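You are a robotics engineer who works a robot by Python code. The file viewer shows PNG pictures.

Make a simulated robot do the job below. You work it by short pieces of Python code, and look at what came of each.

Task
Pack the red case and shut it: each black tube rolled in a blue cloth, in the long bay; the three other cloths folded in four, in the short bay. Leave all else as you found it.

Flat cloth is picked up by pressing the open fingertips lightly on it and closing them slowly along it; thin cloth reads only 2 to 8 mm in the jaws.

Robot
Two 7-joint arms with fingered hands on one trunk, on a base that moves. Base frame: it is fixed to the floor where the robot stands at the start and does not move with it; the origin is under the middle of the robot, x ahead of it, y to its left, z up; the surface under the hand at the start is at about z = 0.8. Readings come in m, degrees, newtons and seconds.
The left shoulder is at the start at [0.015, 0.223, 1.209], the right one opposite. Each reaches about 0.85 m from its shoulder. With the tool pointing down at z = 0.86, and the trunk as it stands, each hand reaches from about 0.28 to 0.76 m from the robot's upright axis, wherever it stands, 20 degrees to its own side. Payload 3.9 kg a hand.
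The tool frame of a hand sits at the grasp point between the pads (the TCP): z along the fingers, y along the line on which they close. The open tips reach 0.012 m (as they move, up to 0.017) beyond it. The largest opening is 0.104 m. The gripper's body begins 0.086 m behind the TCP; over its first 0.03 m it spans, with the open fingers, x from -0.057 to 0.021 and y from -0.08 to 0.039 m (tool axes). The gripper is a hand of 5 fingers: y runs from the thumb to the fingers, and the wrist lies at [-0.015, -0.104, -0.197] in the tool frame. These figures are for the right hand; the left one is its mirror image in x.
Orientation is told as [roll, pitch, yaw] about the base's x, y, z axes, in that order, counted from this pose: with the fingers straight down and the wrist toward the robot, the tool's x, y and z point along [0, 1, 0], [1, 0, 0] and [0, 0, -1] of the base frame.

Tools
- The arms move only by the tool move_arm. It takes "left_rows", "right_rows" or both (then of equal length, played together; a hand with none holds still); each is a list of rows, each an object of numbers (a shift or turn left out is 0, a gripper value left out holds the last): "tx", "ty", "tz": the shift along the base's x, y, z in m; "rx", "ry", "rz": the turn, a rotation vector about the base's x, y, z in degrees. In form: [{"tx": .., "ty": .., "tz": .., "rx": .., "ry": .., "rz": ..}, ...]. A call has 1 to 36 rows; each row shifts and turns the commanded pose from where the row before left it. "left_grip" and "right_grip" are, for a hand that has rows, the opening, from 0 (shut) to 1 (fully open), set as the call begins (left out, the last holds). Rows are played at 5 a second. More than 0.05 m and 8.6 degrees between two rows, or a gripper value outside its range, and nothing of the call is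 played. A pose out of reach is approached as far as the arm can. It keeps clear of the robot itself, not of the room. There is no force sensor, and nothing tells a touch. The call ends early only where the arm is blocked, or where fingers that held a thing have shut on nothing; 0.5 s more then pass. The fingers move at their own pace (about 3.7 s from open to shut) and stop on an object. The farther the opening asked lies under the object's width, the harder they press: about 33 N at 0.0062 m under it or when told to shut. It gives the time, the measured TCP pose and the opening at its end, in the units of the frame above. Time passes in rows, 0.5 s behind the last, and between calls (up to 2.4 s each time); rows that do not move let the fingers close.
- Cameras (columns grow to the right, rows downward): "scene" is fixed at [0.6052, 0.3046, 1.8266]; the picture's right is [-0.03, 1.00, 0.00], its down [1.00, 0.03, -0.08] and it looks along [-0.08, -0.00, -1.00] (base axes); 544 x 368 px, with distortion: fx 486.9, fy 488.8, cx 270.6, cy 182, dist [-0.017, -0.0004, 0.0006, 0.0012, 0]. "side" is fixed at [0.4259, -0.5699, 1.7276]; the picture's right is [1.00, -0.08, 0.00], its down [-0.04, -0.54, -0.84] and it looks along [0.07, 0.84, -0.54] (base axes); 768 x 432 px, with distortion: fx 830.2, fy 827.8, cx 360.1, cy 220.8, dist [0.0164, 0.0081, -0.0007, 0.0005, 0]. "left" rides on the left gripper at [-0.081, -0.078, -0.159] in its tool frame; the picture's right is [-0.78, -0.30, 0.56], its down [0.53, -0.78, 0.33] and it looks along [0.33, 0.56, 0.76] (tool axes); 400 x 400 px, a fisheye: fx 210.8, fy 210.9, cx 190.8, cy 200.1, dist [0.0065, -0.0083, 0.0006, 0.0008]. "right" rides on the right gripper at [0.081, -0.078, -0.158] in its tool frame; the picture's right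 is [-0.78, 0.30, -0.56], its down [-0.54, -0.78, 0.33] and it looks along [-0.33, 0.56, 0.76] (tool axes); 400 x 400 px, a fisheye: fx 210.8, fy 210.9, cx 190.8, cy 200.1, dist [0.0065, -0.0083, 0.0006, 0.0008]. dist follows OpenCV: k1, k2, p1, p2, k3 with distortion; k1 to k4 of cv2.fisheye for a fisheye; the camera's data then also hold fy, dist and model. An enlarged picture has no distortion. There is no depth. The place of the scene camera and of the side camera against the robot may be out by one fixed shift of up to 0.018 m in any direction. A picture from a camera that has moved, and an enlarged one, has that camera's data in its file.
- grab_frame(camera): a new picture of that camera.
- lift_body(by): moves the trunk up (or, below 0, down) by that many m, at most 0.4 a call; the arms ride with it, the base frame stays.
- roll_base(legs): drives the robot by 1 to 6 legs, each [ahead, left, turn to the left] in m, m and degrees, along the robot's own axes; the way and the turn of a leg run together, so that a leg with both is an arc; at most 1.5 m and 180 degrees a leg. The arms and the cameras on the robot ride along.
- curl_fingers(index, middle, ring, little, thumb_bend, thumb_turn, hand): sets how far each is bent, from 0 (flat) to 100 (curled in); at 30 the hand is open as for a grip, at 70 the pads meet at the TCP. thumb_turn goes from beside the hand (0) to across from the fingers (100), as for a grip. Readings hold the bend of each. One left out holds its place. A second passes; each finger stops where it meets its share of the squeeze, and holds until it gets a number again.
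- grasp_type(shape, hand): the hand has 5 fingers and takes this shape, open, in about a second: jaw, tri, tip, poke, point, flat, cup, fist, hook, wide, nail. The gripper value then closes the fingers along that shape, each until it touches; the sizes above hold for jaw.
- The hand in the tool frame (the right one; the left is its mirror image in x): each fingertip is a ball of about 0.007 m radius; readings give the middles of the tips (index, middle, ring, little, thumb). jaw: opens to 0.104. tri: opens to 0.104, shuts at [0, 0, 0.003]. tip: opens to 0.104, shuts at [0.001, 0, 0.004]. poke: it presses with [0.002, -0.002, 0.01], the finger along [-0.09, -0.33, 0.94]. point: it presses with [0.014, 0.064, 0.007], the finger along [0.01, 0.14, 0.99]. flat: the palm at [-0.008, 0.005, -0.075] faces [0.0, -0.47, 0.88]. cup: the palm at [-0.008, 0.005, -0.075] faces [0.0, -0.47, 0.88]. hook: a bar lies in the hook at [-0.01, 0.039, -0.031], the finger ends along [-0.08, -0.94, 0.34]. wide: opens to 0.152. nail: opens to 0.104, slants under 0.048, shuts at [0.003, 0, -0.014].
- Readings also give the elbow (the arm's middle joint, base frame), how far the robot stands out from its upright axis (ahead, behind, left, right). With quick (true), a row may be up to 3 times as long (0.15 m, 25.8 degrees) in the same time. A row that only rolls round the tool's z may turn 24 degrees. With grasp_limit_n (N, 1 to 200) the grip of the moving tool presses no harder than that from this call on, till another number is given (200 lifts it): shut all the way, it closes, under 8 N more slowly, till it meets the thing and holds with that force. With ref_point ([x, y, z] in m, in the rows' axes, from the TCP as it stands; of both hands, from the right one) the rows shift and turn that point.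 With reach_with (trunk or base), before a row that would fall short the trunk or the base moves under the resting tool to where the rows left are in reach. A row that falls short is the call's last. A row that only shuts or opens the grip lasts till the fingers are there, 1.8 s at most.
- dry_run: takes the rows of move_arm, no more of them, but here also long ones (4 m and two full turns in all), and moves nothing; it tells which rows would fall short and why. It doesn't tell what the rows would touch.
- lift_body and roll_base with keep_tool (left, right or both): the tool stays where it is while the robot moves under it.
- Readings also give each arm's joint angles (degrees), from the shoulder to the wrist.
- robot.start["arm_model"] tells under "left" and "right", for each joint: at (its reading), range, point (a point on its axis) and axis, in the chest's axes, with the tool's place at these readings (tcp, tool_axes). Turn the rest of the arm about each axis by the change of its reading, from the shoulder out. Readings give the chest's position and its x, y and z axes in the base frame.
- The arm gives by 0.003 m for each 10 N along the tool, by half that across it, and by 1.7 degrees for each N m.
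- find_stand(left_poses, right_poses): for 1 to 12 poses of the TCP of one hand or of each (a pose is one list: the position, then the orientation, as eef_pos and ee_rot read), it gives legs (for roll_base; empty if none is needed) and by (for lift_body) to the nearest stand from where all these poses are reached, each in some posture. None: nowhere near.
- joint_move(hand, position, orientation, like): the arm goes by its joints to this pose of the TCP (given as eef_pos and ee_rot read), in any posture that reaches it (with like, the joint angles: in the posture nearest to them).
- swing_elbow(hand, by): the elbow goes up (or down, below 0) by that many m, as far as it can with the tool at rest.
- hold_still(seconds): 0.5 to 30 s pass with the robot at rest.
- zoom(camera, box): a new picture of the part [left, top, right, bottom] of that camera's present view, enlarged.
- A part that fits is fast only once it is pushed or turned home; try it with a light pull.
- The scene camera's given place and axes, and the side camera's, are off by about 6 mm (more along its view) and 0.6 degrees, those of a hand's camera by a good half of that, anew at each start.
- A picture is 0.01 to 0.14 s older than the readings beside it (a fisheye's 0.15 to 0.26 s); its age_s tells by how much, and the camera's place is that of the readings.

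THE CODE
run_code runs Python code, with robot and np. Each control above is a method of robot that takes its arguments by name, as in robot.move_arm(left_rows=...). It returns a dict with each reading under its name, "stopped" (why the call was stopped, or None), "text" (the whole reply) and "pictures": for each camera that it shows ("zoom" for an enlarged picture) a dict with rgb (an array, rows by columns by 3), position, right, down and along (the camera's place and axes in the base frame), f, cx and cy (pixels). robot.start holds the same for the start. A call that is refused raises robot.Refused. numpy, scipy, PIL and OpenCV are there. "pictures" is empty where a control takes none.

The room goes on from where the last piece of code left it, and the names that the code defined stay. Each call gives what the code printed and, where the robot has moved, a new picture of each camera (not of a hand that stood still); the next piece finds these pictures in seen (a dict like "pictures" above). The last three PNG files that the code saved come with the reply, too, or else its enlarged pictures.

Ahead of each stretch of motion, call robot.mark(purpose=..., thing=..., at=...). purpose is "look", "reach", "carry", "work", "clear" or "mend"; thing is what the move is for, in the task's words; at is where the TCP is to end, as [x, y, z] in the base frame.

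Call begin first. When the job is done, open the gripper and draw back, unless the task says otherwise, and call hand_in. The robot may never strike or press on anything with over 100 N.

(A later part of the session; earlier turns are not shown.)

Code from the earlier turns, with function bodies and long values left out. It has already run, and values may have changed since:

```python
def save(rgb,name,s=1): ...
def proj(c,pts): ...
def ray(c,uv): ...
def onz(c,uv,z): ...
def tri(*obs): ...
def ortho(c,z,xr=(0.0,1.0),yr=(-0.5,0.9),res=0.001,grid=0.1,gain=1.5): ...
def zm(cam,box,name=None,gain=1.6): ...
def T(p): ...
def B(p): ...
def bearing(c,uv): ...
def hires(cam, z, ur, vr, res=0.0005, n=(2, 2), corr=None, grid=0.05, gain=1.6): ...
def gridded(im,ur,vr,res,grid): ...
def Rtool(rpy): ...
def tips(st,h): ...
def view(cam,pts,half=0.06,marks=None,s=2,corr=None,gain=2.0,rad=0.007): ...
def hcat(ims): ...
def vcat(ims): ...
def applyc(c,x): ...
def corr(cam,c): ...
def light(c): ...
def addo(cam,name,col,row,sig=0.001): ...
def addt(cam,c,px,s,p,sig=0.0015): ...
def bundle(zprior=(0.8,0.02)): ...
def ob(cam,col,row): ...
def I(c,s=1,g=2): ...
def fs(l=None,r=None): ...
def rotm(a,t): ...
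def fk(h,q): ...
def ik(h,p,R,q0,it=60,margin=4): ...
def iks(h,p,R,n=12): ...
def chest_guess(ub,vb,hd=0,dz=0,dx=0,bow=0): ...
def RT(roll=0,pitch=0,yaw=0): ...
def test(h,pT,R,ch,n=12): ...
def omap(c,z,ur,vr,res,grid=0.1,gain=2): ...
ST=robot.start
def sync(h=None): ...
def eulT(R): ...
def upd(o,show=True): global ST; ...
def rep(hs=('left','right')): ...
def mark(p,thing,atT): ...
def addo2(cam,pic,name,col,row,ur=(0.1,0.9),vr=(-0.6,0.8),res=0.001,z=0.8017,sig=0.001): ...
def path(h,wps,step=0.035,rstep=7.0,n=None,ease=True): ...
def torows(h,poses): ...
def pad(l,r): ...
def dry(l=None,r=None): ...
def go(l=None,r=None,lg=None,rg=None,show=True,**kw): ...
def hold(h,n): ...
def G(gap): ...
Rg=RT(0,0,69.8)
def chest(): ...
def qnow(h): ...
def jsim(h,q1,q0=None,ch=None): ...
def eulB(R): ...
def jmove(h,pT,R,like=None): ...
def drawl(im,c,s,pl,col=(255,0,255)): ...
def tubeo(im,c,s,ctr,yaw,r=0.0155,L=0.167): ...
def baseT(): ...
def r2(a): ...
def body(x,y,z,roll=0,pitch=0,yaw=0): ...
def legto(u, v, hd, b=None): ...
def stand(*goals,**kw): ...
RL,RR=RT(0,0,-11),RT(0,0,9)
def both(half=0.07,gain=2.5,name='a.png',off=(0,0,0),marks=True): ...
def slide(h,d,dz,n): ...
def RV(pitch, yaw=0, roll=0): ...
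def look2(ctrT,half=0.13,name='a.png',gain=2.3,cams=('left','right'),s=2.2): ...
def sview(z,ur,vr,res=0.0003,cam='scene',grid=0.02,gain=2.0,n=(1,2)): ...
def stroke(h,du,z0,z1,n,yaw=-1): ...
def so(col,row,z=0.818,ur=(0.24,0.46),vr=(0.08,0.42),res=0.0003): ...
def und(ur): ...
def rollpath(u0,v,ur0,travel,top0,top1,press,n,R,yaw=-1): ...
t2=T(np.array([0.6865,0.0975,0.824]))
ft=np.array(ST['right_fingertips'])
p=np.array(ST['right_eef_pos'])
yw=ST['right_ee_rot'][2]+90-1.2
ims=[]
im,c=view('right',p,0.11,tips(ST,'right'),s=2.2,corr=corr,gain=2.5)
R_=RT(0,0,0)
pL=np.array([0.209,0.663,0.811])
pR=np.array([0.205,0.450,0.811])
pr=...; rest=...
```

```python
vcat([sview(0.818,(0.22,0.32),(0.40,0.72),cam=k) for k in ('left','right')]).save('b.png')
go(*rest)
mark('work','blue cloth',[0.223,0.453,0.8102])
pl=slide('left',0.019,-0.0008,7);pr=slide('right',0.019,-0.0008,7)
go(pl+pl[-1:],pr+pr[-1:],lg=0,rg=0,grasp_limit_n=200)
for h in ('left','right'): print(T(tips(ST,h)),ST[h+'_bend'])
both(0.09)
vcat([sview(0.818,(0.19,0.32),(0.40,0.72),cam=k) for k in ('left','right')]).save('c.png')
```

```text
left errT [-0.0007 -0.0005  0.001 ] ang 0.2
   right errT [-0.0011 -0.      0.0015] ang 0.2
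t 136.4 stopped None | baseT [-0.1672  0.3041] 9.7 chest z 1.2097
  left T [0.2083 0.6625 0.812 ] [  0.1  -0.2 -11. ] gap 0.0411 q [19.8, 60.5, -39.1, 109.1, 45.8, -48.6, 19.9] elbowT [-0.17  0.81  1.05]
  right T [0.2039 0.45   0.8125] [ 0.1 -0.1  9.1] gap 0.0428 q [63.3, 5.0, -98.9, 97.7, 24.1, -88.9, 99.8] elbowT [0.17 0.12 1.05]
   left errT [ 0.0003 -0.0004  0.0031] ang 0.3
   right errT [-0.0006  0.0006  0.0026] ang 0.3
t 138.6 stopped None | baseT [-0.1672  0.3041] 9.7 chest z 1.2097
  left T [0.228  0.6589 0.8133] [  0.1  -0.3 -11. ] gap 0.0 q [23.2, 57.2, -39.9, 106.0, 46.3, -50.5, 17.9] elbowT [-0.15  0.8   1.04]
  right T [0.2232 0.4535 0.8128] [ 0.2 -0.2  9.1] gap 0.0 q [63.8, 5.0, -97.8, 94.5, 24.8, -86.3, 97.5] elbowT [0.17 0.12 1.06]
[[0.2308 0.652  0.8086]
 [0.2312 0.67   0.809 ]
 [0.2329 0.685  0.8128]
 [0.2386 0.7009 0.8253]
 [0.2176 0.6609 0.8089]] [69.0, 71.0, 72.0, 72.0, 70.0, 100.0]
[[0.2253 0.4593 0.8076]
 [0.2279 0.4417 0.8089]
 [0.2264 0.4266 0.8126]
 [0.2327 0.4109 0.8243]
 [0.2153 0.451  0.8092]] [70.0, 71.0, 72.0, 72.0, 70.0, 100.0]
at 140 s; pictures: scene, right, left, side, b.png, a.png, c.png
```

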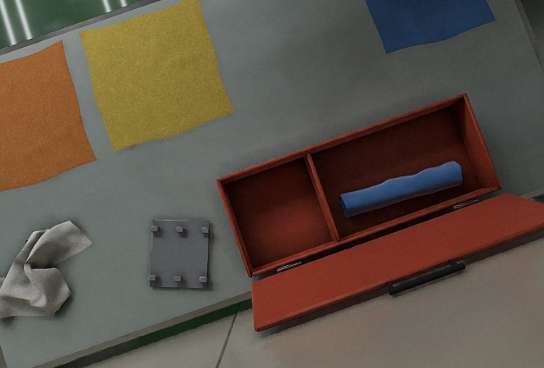

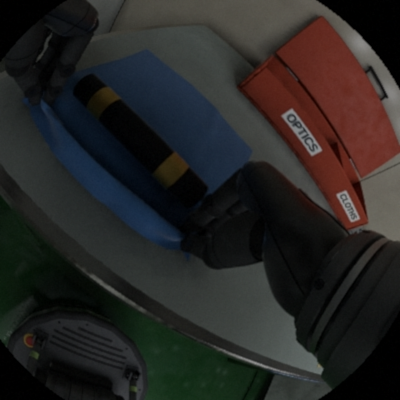

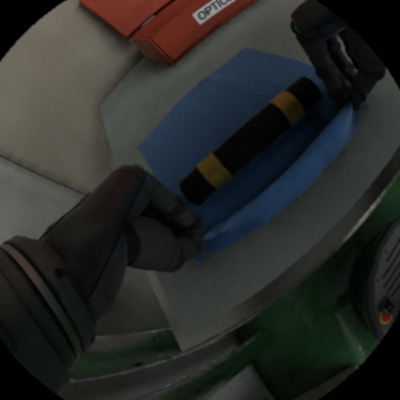

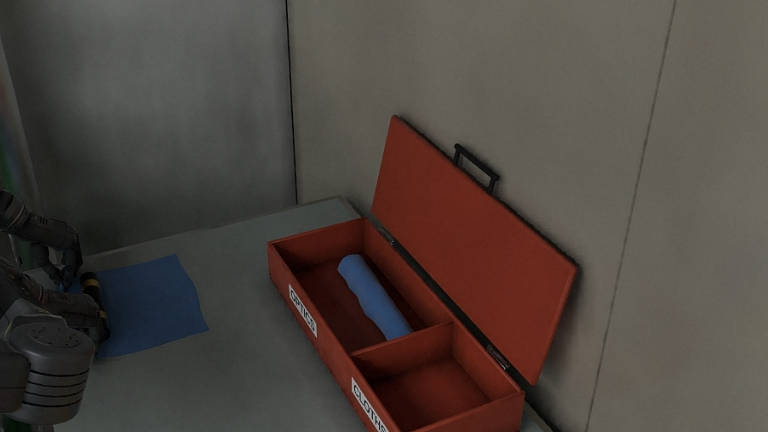

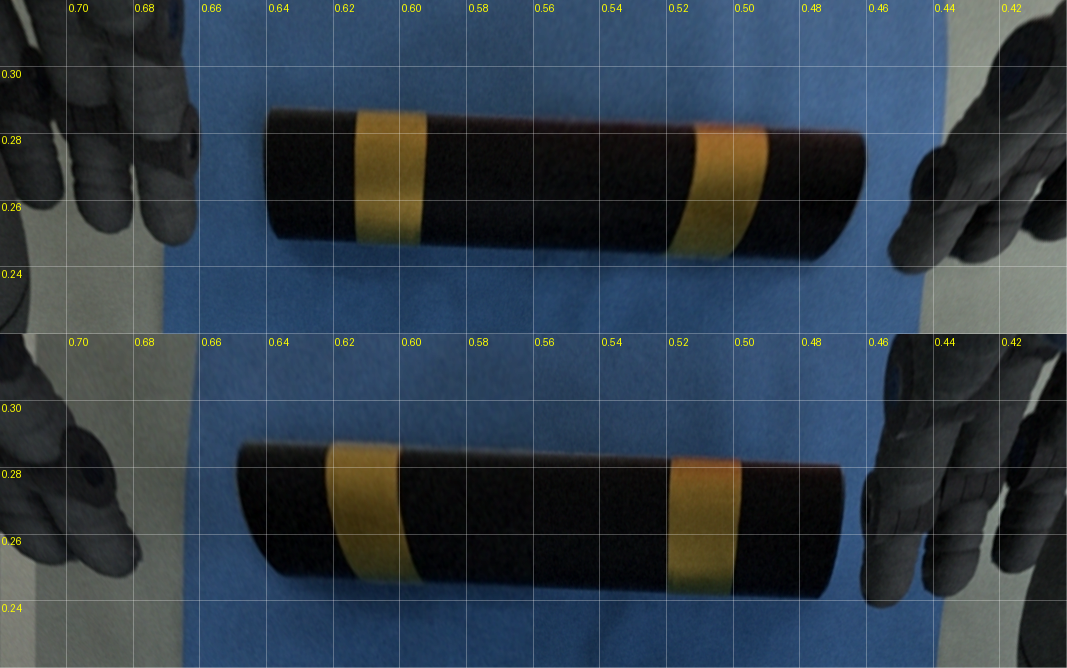

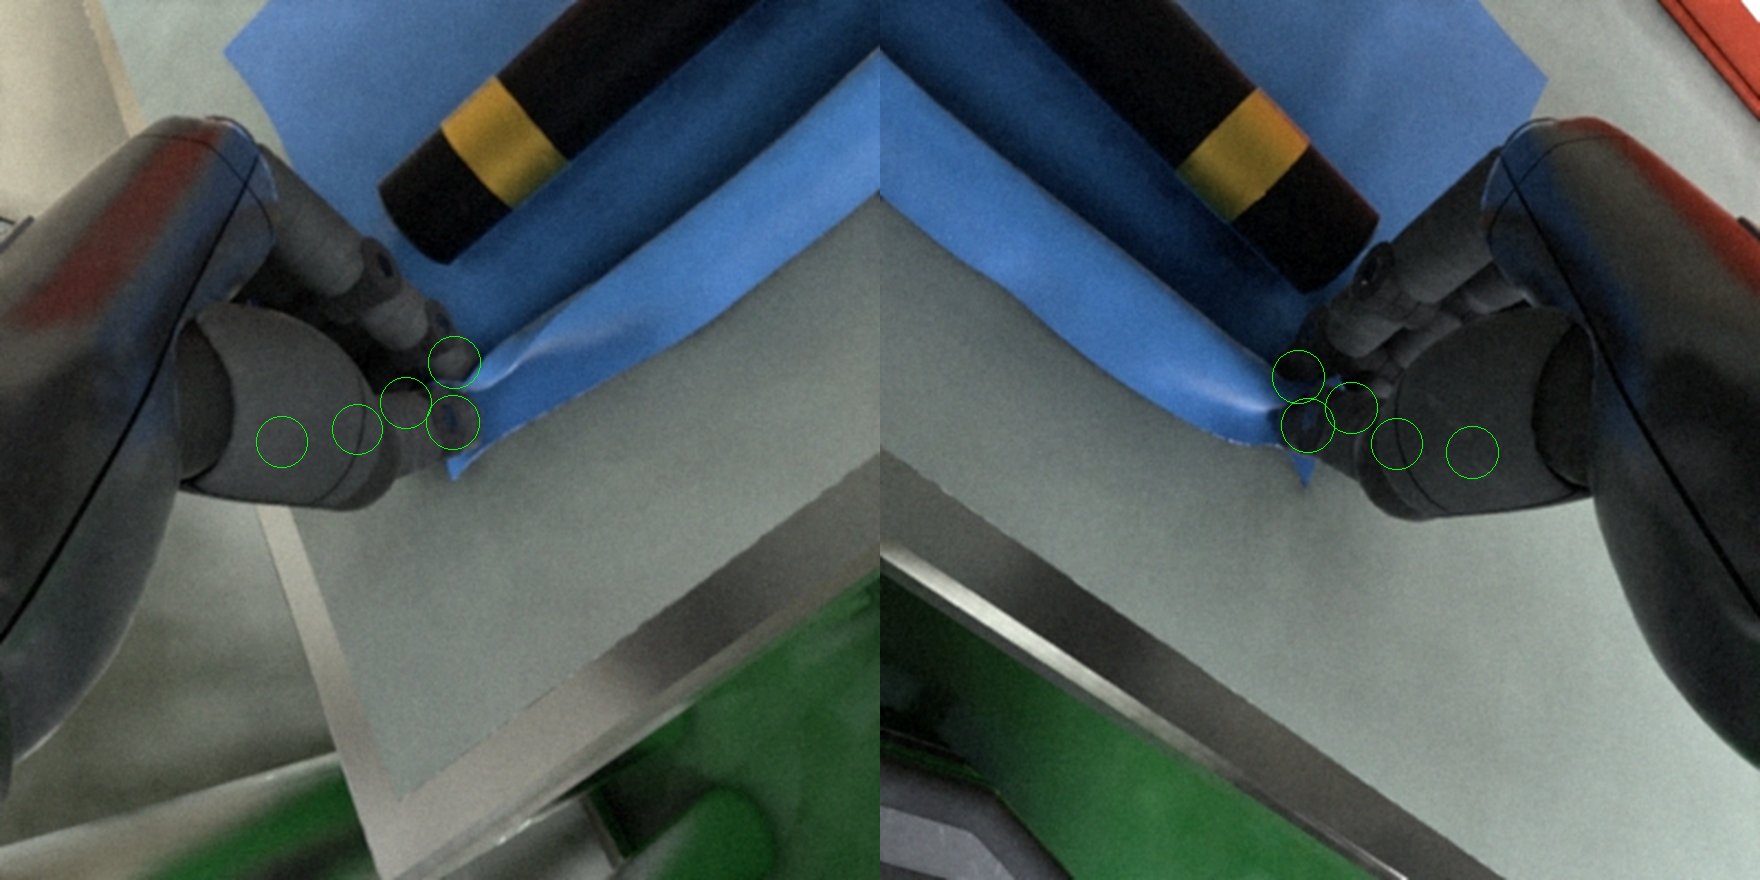

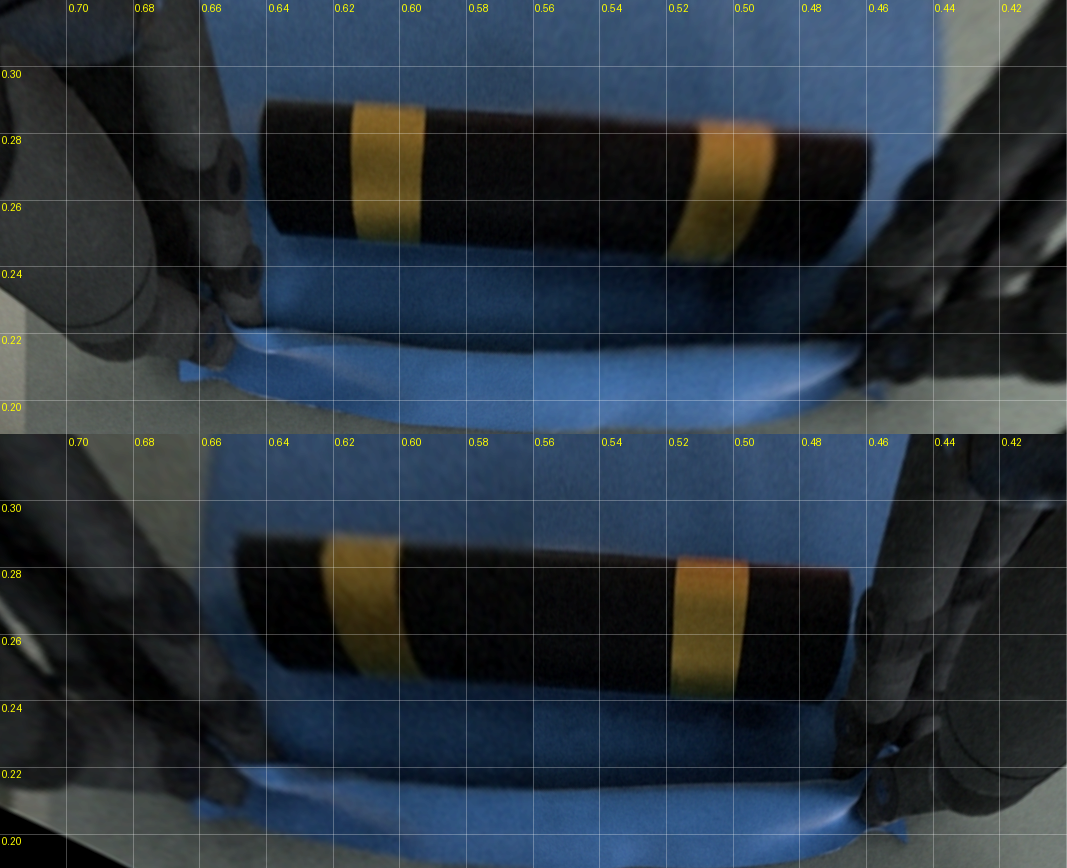

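```python
vL,vR=0.660,0.4505
wp=[(0.228,0.828,3),(0.240,0.843,8),(0.261,0.850,15),(0.285,0.847,21),(0.300,0.837,24),(0.313,0.828,26),(0.324,0.8195,28)]
pl=path('left',[([u+0.004,vL,z],RV(p_,-11)) for u,z,p_ in wp],n=18)
pr=path('right',[([u-0.003,vR,z],RV(p_,9)) for u,z,p_ in wp],n=18)
if dry(pl,pr):
    go(pl,pr)
    look2([0.30,0.555,0.82]);vcat([sview(0.818,(0.24,0.38),(0.40,0.72),cam=k) for k in ('left','right')]).save('c.png')
```

```text
DRY 18 rows: every row is in reach
   left errT [ 0.0002 -0.0005 -0.0009] ang 0.3
   right errT [-0.0002  0.0005  0.0001] ang 0.2
t 143.7 stopped None | baseT [-0.1671  0.304 ] 9.7 chest z 1.2099
  left T [0.3282 0.6595 0.8186] [ -5.7  27.3 -12.1] gap 0.0 q [56.3, 29.4, -49.1, 56.7, 58.9, -80.6, -2.9] elbowT [0.03 0.71 1.05]
  right T [0.3208 0.451  0.8196] [ 4.6 27.5 10.1] gap 0.0 q [68.2, 0.0, -82.1, 55.6, 60.9, -74.8, 58.5] elbowT [0.18 0.15 1.08]
at 144 s; pictures: scene, right, left, side, a.png, c.png
```

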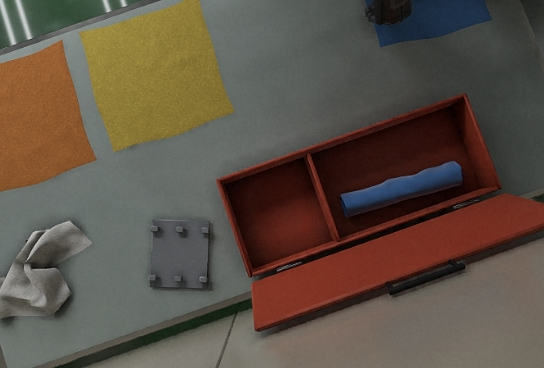

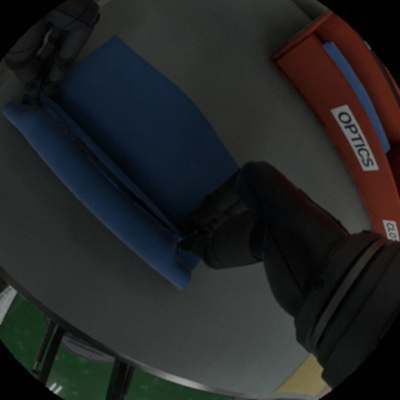

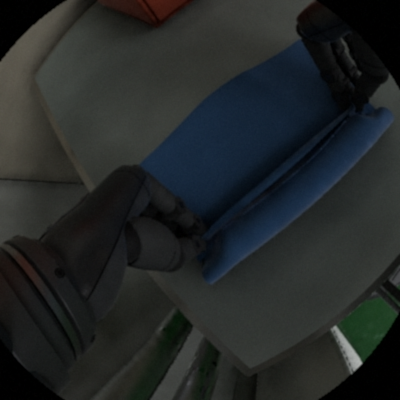

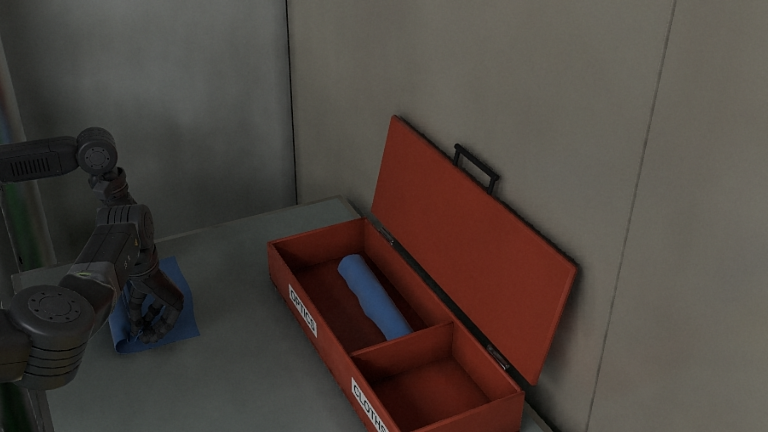

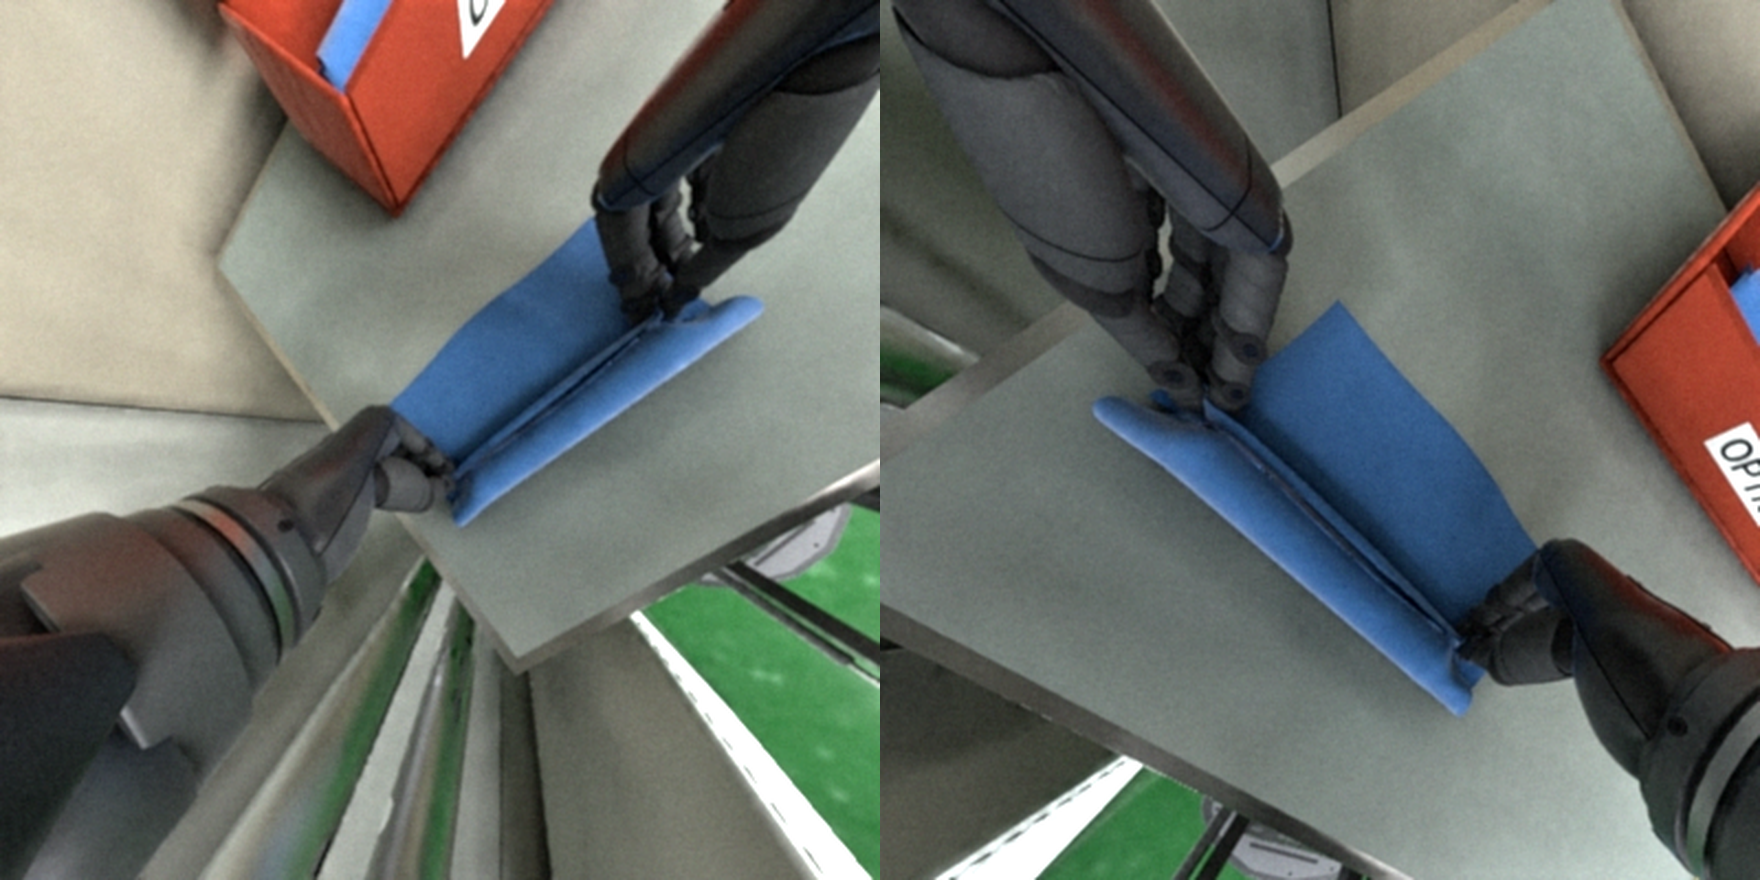

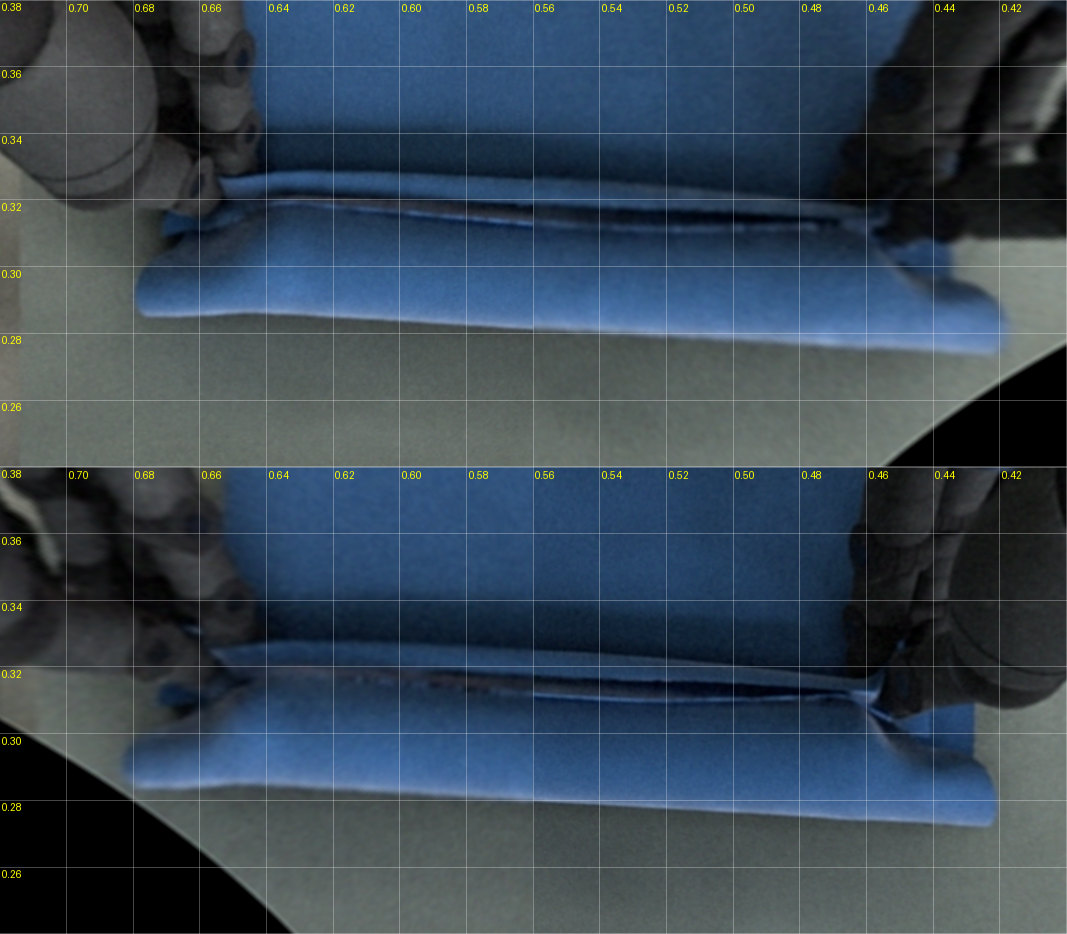

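```python
mark('clear','blue cloth',[0.30,0.66,0.90])
go(hold('left',1),hold('right',1),lg=G(0.018),rg=G(0.018))
pl=path('left',[([0.333,0.677,0.835],RV(25,-11)),([0.328,0.684,0.865],RV(14,-11)),([0.29,0.63,0.885],RV(-12,-6))],n=9)
pr=path('right',[([0.326,0.433,0.835],RV(25,9)),([0.32,0.42,0.865],RV(14,12)),([0.33,0.33,0.93],RV(-3,30))],n=9)
if dry(pl,pr):
    go(pl,pr)
    mark('reach','black tube',[0.236,0.543,0.772])
    upd(robot.curl_fingers(index=2,middle=0,ring=0,little=0,thumb_bend=15,thumb_turn=0,hand='left'),False)
    print(ST['left_fingertips'],ST['left_bend'])
    look2([0.31,0.555,0.82]);vcat([sview(0.818,(0.24,0.40),(0.40,0.72),cam=k) for k in ('side','right')]).save('c.png')
```

```text
left errT [-0.0003 -0.0006 -0.0002] ang 0.2
   right errT [ 0.      0.     -0.0001] ang 0.3
t 145.9 stopped None | baseT [-0.1671  0.304 ] 9.7 chest z 1.2099
  left T [0.3277 0.6594 0.8193] [ -5.7  27.4 -12.2] gap 0.016 q [56.2, 29.5, -49.1, 57.0, 59.0, -80.8, -2.8] elbowT [0.03 0.71 1.05]
  right T [0.321  0.4505 0.8194] [ 4.5 27.5 10.1] gap 0.0194 q [68.2, 0.1, -82.1, 55.6, 60.8, -74.9, 58.5] elbowT [0.18 0.15 1.08]
DRY 9 rows: every row is in reach
   left errT [ 0.0004 -0.0004 -0.0003] ang 0.1
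   right errT [ 0.0002 -0.0001  0.0005] ang 0.1
t 148.4 stopped None | baseT [-0.1672  0.3041] 9.7 chest z 1.2108
  left T [0.2904 0.6296 0.8847] [  1.3 -11.8  -6.2] gap 0.0173 q [28.6, 51.4, -37.8, 109.9, 34.0, -53.9, 29.1] elbowT [-0.12  0.79  1.03]
  right T [0.3302 0.3299 0.9305] [-1.4 -2.6 30. ] gap 0.0187 q [75.6, 34.2, -86.9, 107.7, 41.6, -67.2, 60.3] elbowT [ 0.18 -0.03  1.14]
[[-0.0097, 0.0778, -0.0077], [0.0115, 0.0854, -0.0034], [0.031, 0.0843, -0.0121], [0.0501, 0.0706, -0.0291], [-0.0658, -0.0674, -0.0209]] [17.0, 15.0, 12.0, 10.0, 26.0, 54.0]
at 150 s; pictures: scene, right, left, side, a.png, c.png
```

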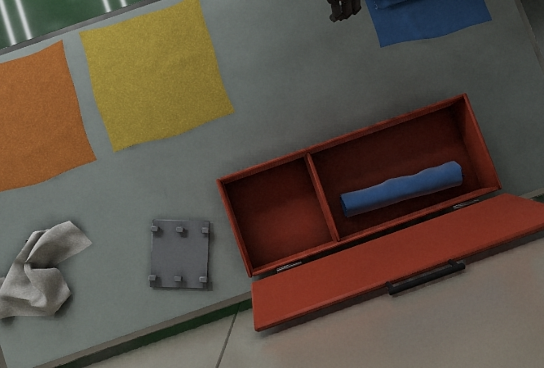

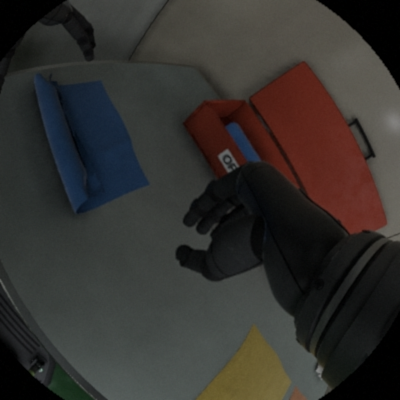

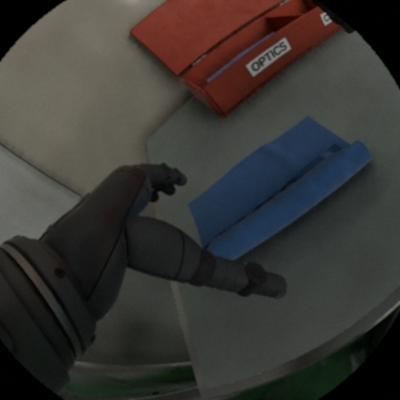

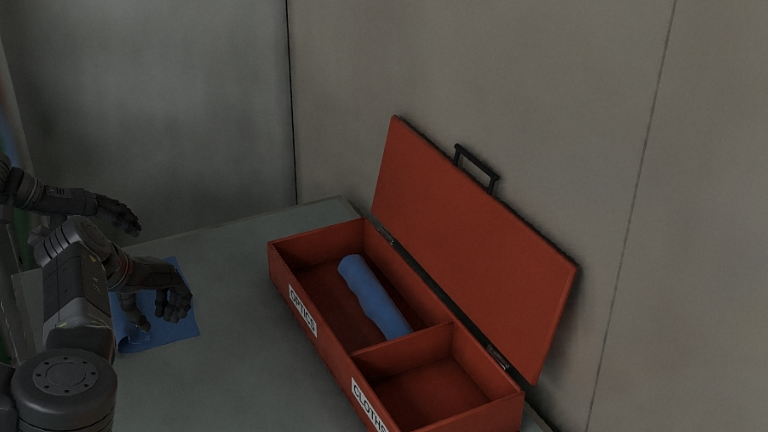

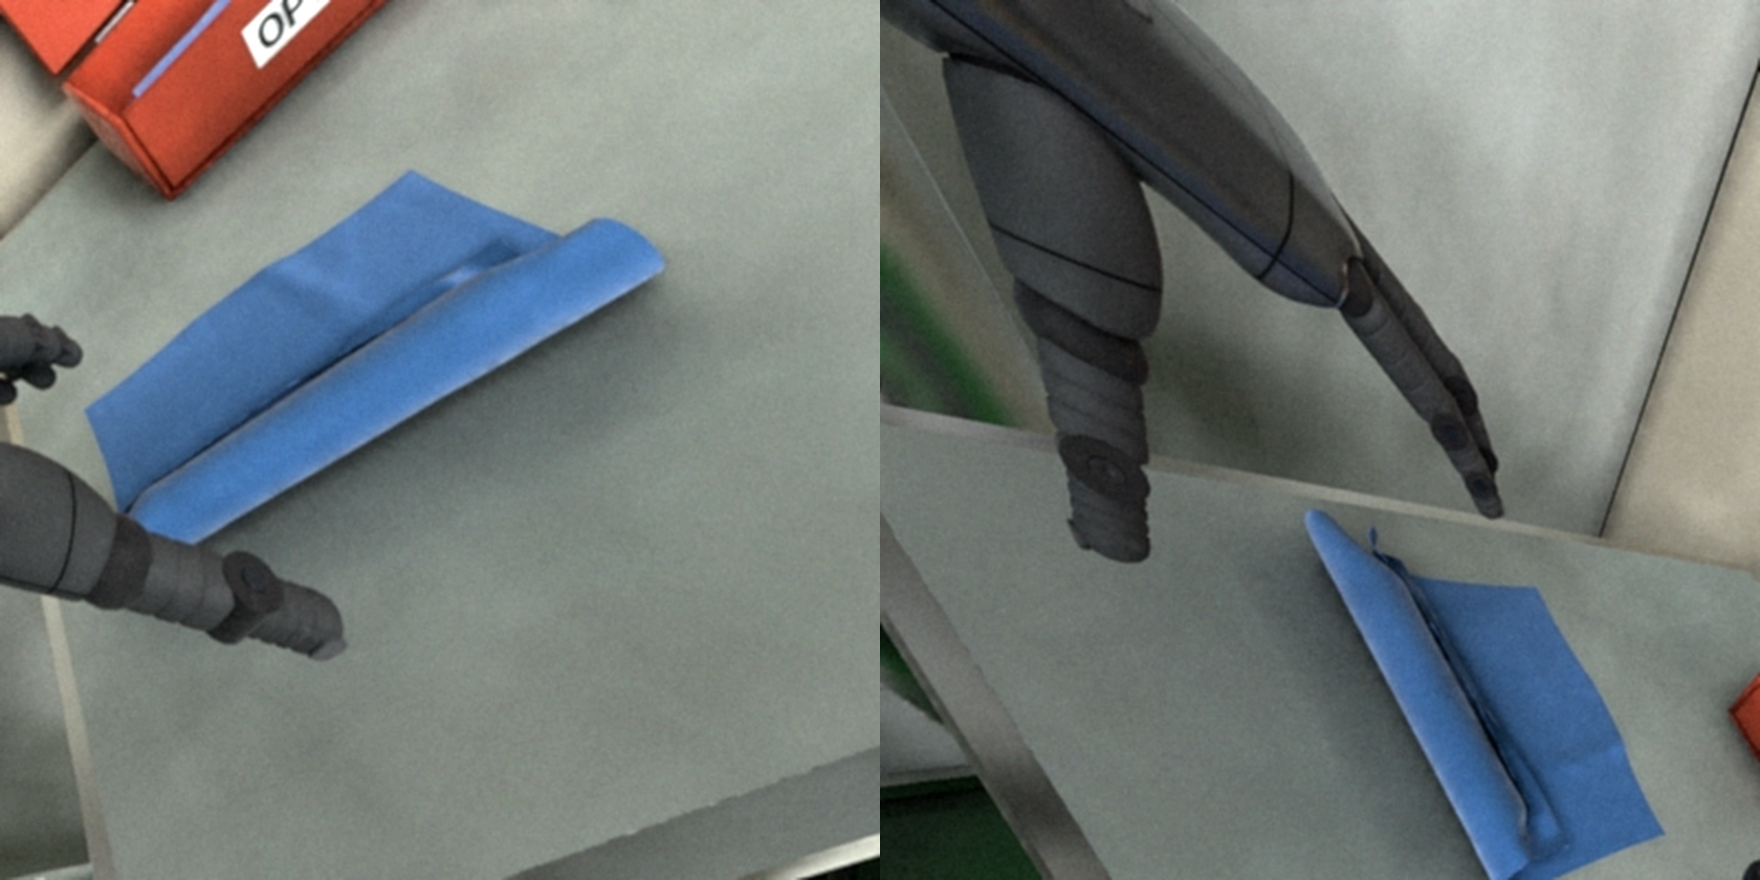

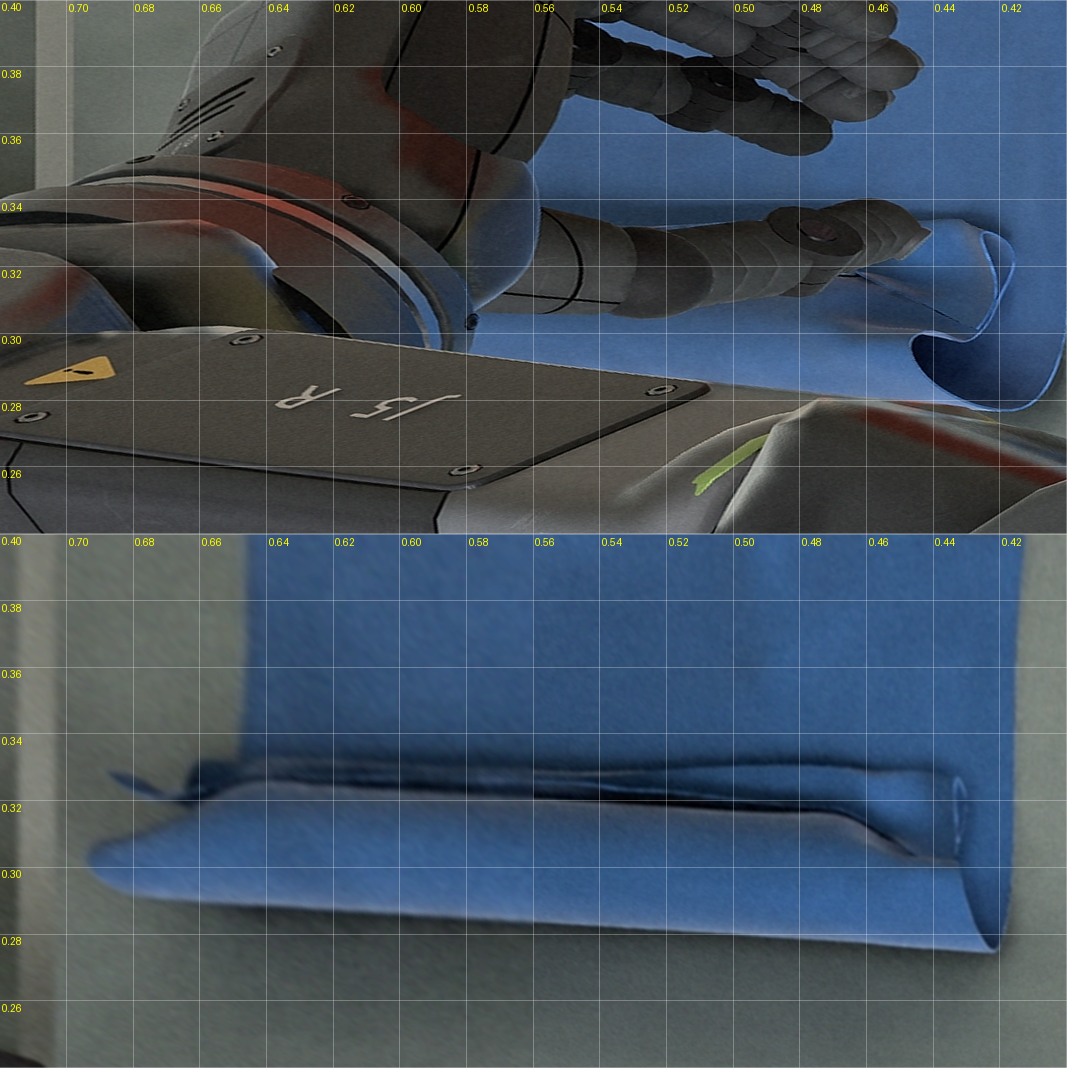

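```python
Rf2=RV(-30,-2.5)
rp=rollpath(0.302,0.543,0.062,0.072,0.8355,0.8362,0.004,13,Rf2,yaw=-2.5)
s0=T(rp[0][0])
pl=path('left',[([0.26,0.57,0.835],RV(-25,-3)),(s0+[0.005,0,0.022],Rf2)],step=0.03)
if dry(pl+rp):
    go(pl);print(T(tips(ST,'left')),ST['left_bend'],s0)
```

```text
DRY 20 rows: every row is in reach
   left errT [-0.0001 -0.0011 -0.0005] ang 0.3
t 152.2 stopped None | baseT [-0.1672  0.3041] 9.7 chest z 1.2096
  left T [0.2449 0.5419 0.7915] [  1.2 -29.9  -3. ] gap 0.1618 q [-1.4, 33.5, -31.6, 111.2, -19.3, -34.0, 50.1] elbowT [-0.22  0.69  0.93]
[[0.3155 0.5251 0.8574]
 [0.3283 0.5489 0.8607]
 [0.3186 0.5708 0.8614]
 [0.2951 0.5911 0.863 ]
 [0.1637 0.4363 0.8447]] [1.0, 0.0, 1.0, 0.0, 20.0, 1.0] [0.24  0.543 0.77 ]
at 152 s; pictures: scene, left, side
```

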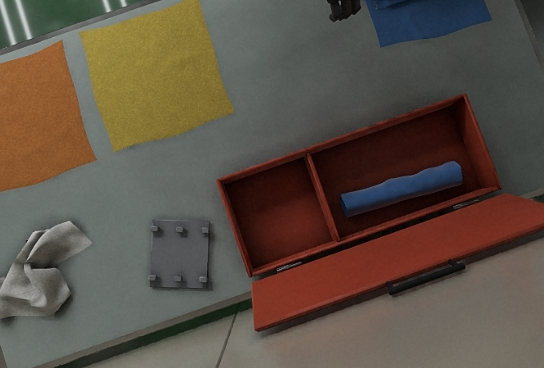

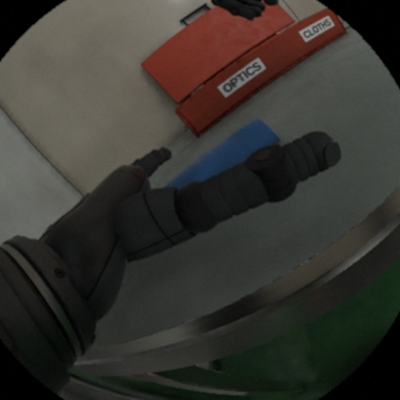

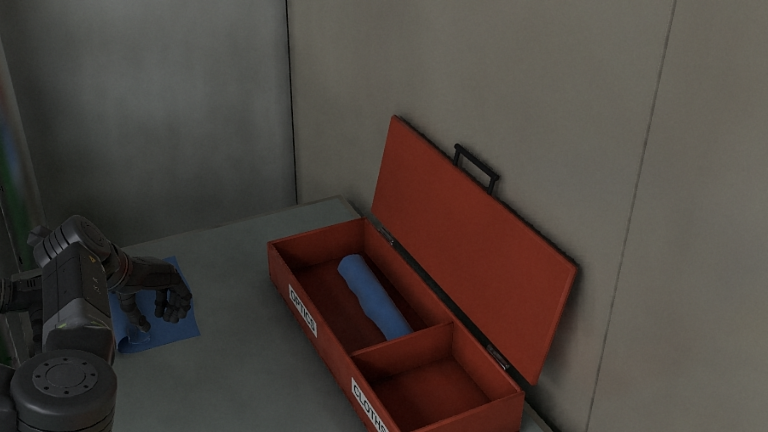

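```python
upd(robot.swing_elbow(hand='left',by=0.08))
mark('work','black tube',T(rp[-1][0]))
pl=[(B(s0+[0.002,0,0.010]),Rf2)]+rp
if dry(pl):
    go(pl);print(T(tips(ST,'left')),ST['left_bend'])
    look2([0.37,0.555,0.82],cams=('right','side'));vcat([sview(0.818,(0.30,0.46),(0.40,0.72),cam=k) for k in ('scene','right')]).save('c.png')
```

```text
t 153.6 stopped None | baseT [-0.1672  0.3041] 9.7 chest z 1.21
  left T [0.2457 0.5424 0.7914] [  1.3 -30.   -2.8] gap 0.1622 q [25.4, 50.1, -70.1, 111.1, -32.6, -46.8, 89.2] elbowT [-0.13  0.78  1.01]
  right T [0.3299 0.3299 0.9304] [-1.4 -2.6 29.9] gap 0.0187 q [75.7, 34.0, -86.9, 107.7, 41.7, -67.4, 60.4] elbowT [ 0.18 -0.03  1.14]
DRY 15 rows: every row is in reach
   left errT [ 0.0007 -0.0014  0.0023] ang 0.2
t 157.1 stopped None | baseT [-0.1672  0.3041] 9.7 chest z 1.2094
  left T [0.3847 0.5353 0.7607] [  1.4 -29.9  -3. ] gap 0.1618 q [38.7, 32.5, -70.4, 79.9, -26.2, -32.9, 86.5] elbowT [-0.04  0.71  0.99]
[[0.4551 0.5205 0.8261]
 [0.468  0.5423 0.8299]
 [0.4583 0.5641 0.8307]
 [0.4351 0.5847 0.8441]
 [0.3036 0.4294 0.8136]] [2.0, 0.0, 1.0, 0.0, 18.0, 1.0]
at 158 s; pictures: scene, left, side, a.png, c.png
```

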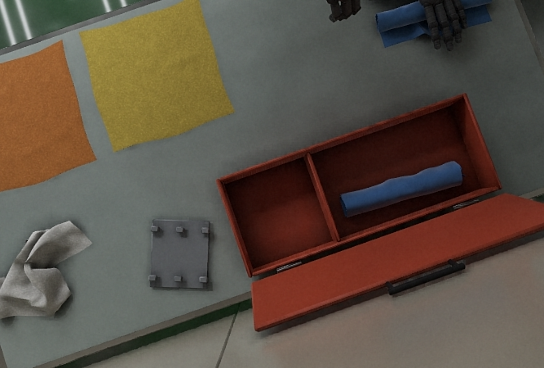

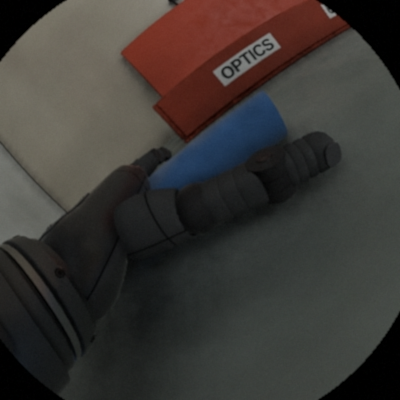

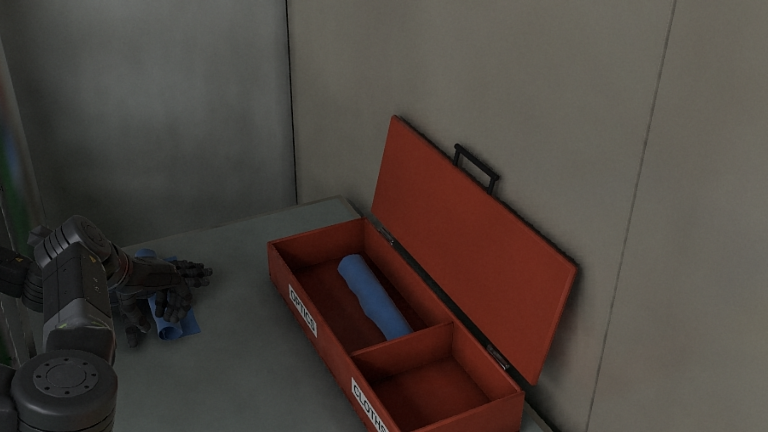

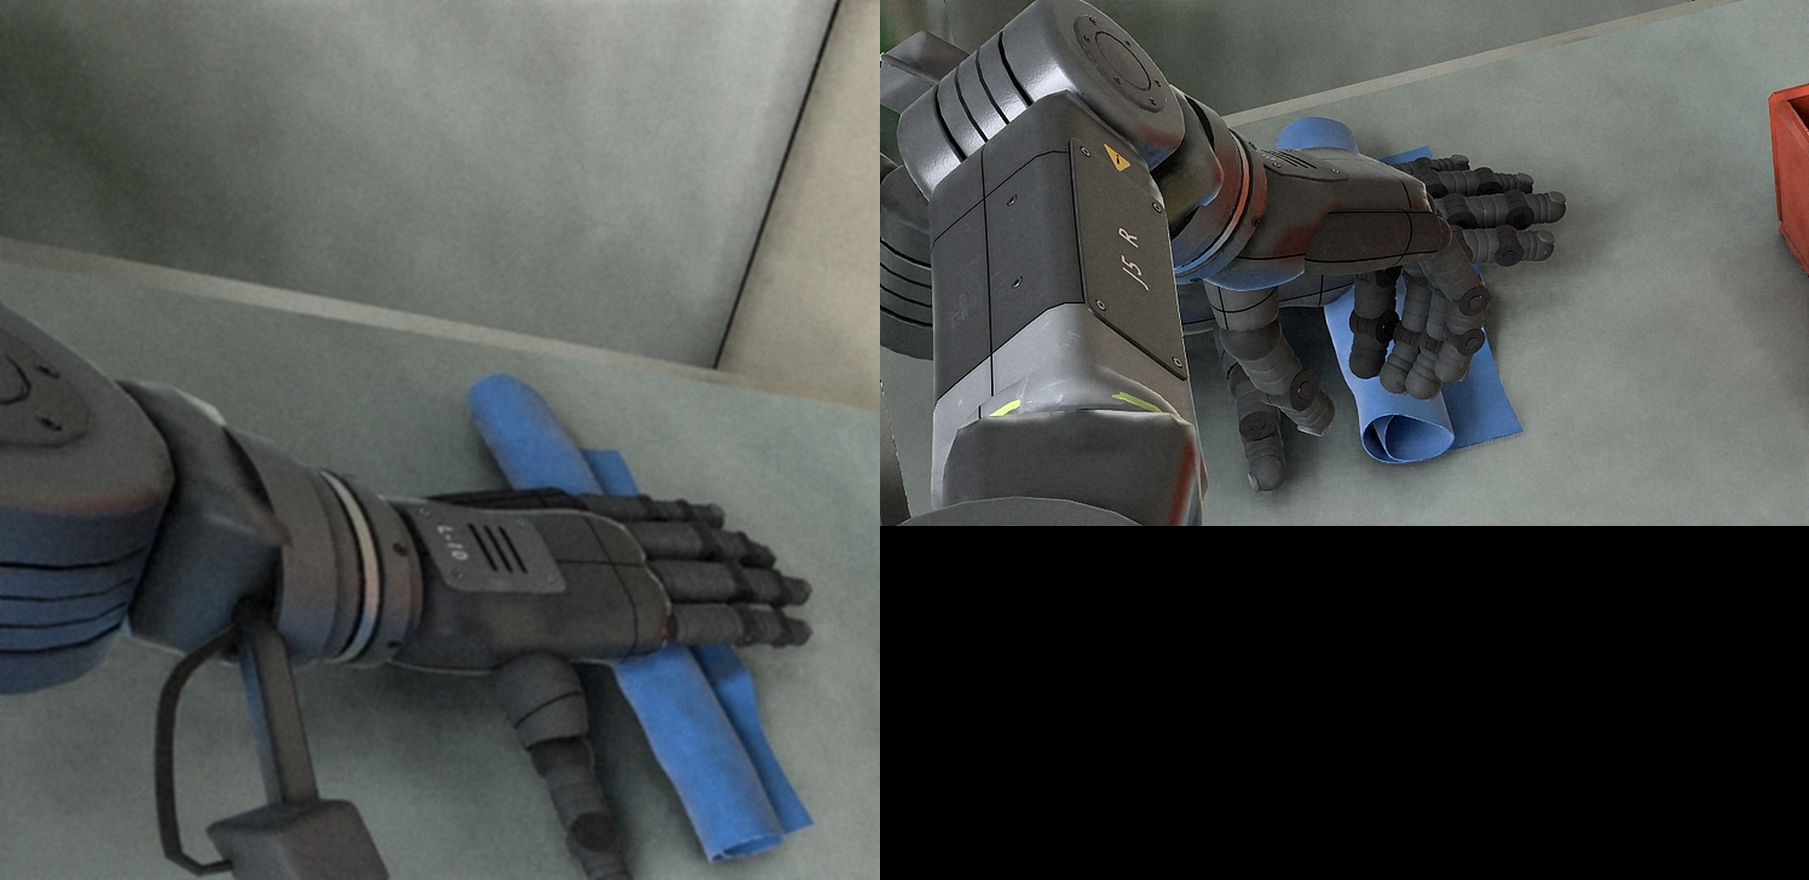

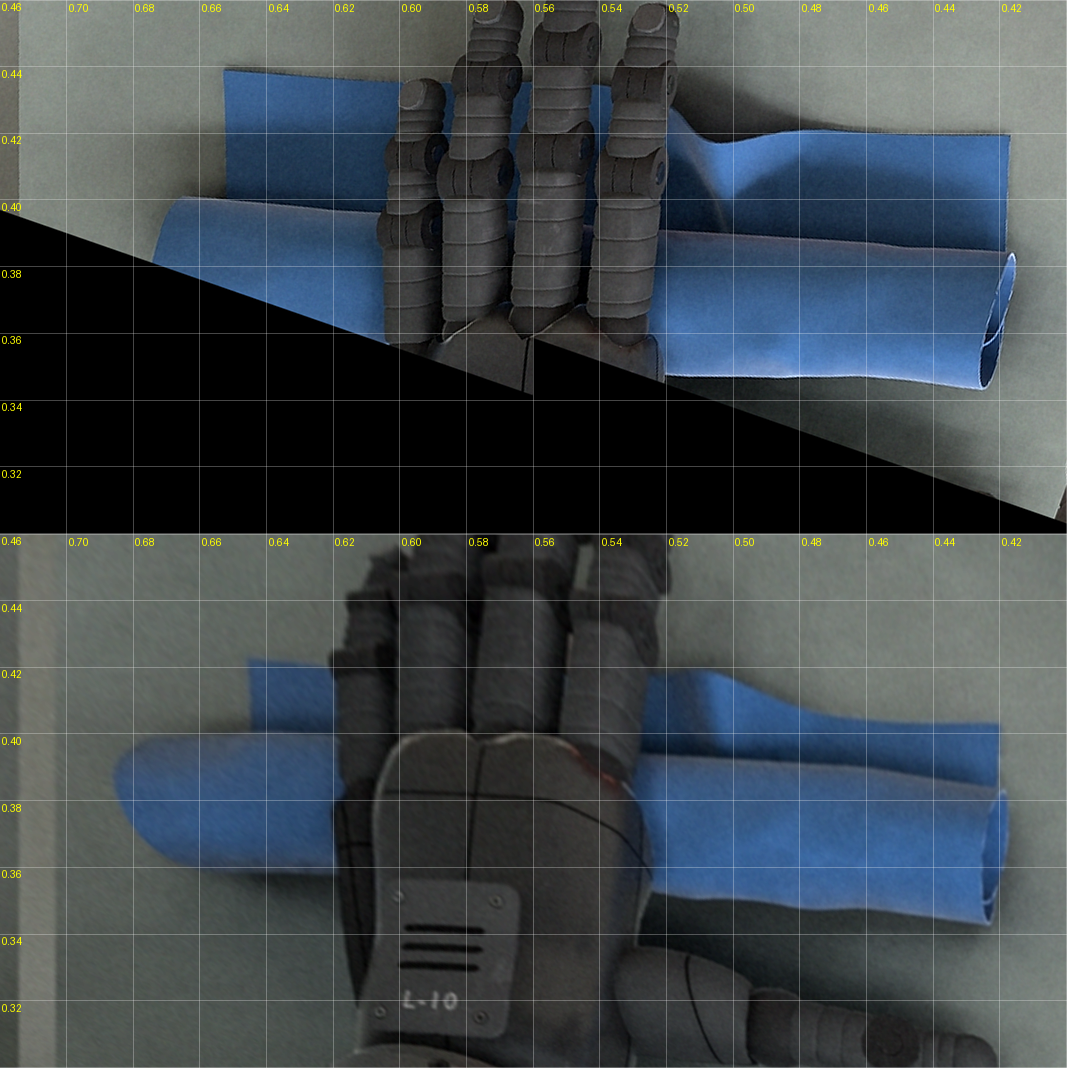

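```python
Rf2=RV(-30,-3.2)
rp=rollpath(0.373,0.537,0.062,0.054,0.8362,0.8365,0.004,10,Rf2,yaw=-3.2)
s0=T(rp[0][0])
pl=path('left',[([0.377,0.536,0.777],Rf2),([0.338,0.537,0.789],Rf2),(s0+[0,0,0.011],Rf2)],n=5)+rp
if dry(pl):
    go(pl)
    look2([0.42,0.555,0.82],cams=('right','side'));vcat([sview(0.818,(0.34,0.50),(0.40,0.72),cam=k) for k in ('scene','right')]).save('c.png')
```

```text
DRY 16 rows: every row is in reach
   left errT [ 0.0004 -0.0012  0.0018] ang 0.2
t 162.0 stopped None | baseT [-0.1671  0.304 ] 9.7 chest z 1.21
  left T [0.4194 0.5297 0.7622] [  1.6 -29.9  -3.6] gap 0.1622 q [42.4, 27.8, -70.9, 71.6, -24.5, -29.2, 85.5] elbowT [-0.01  0.69  0.99]
at 162 s; pictures: scene, left, side, a.png, c.png
```

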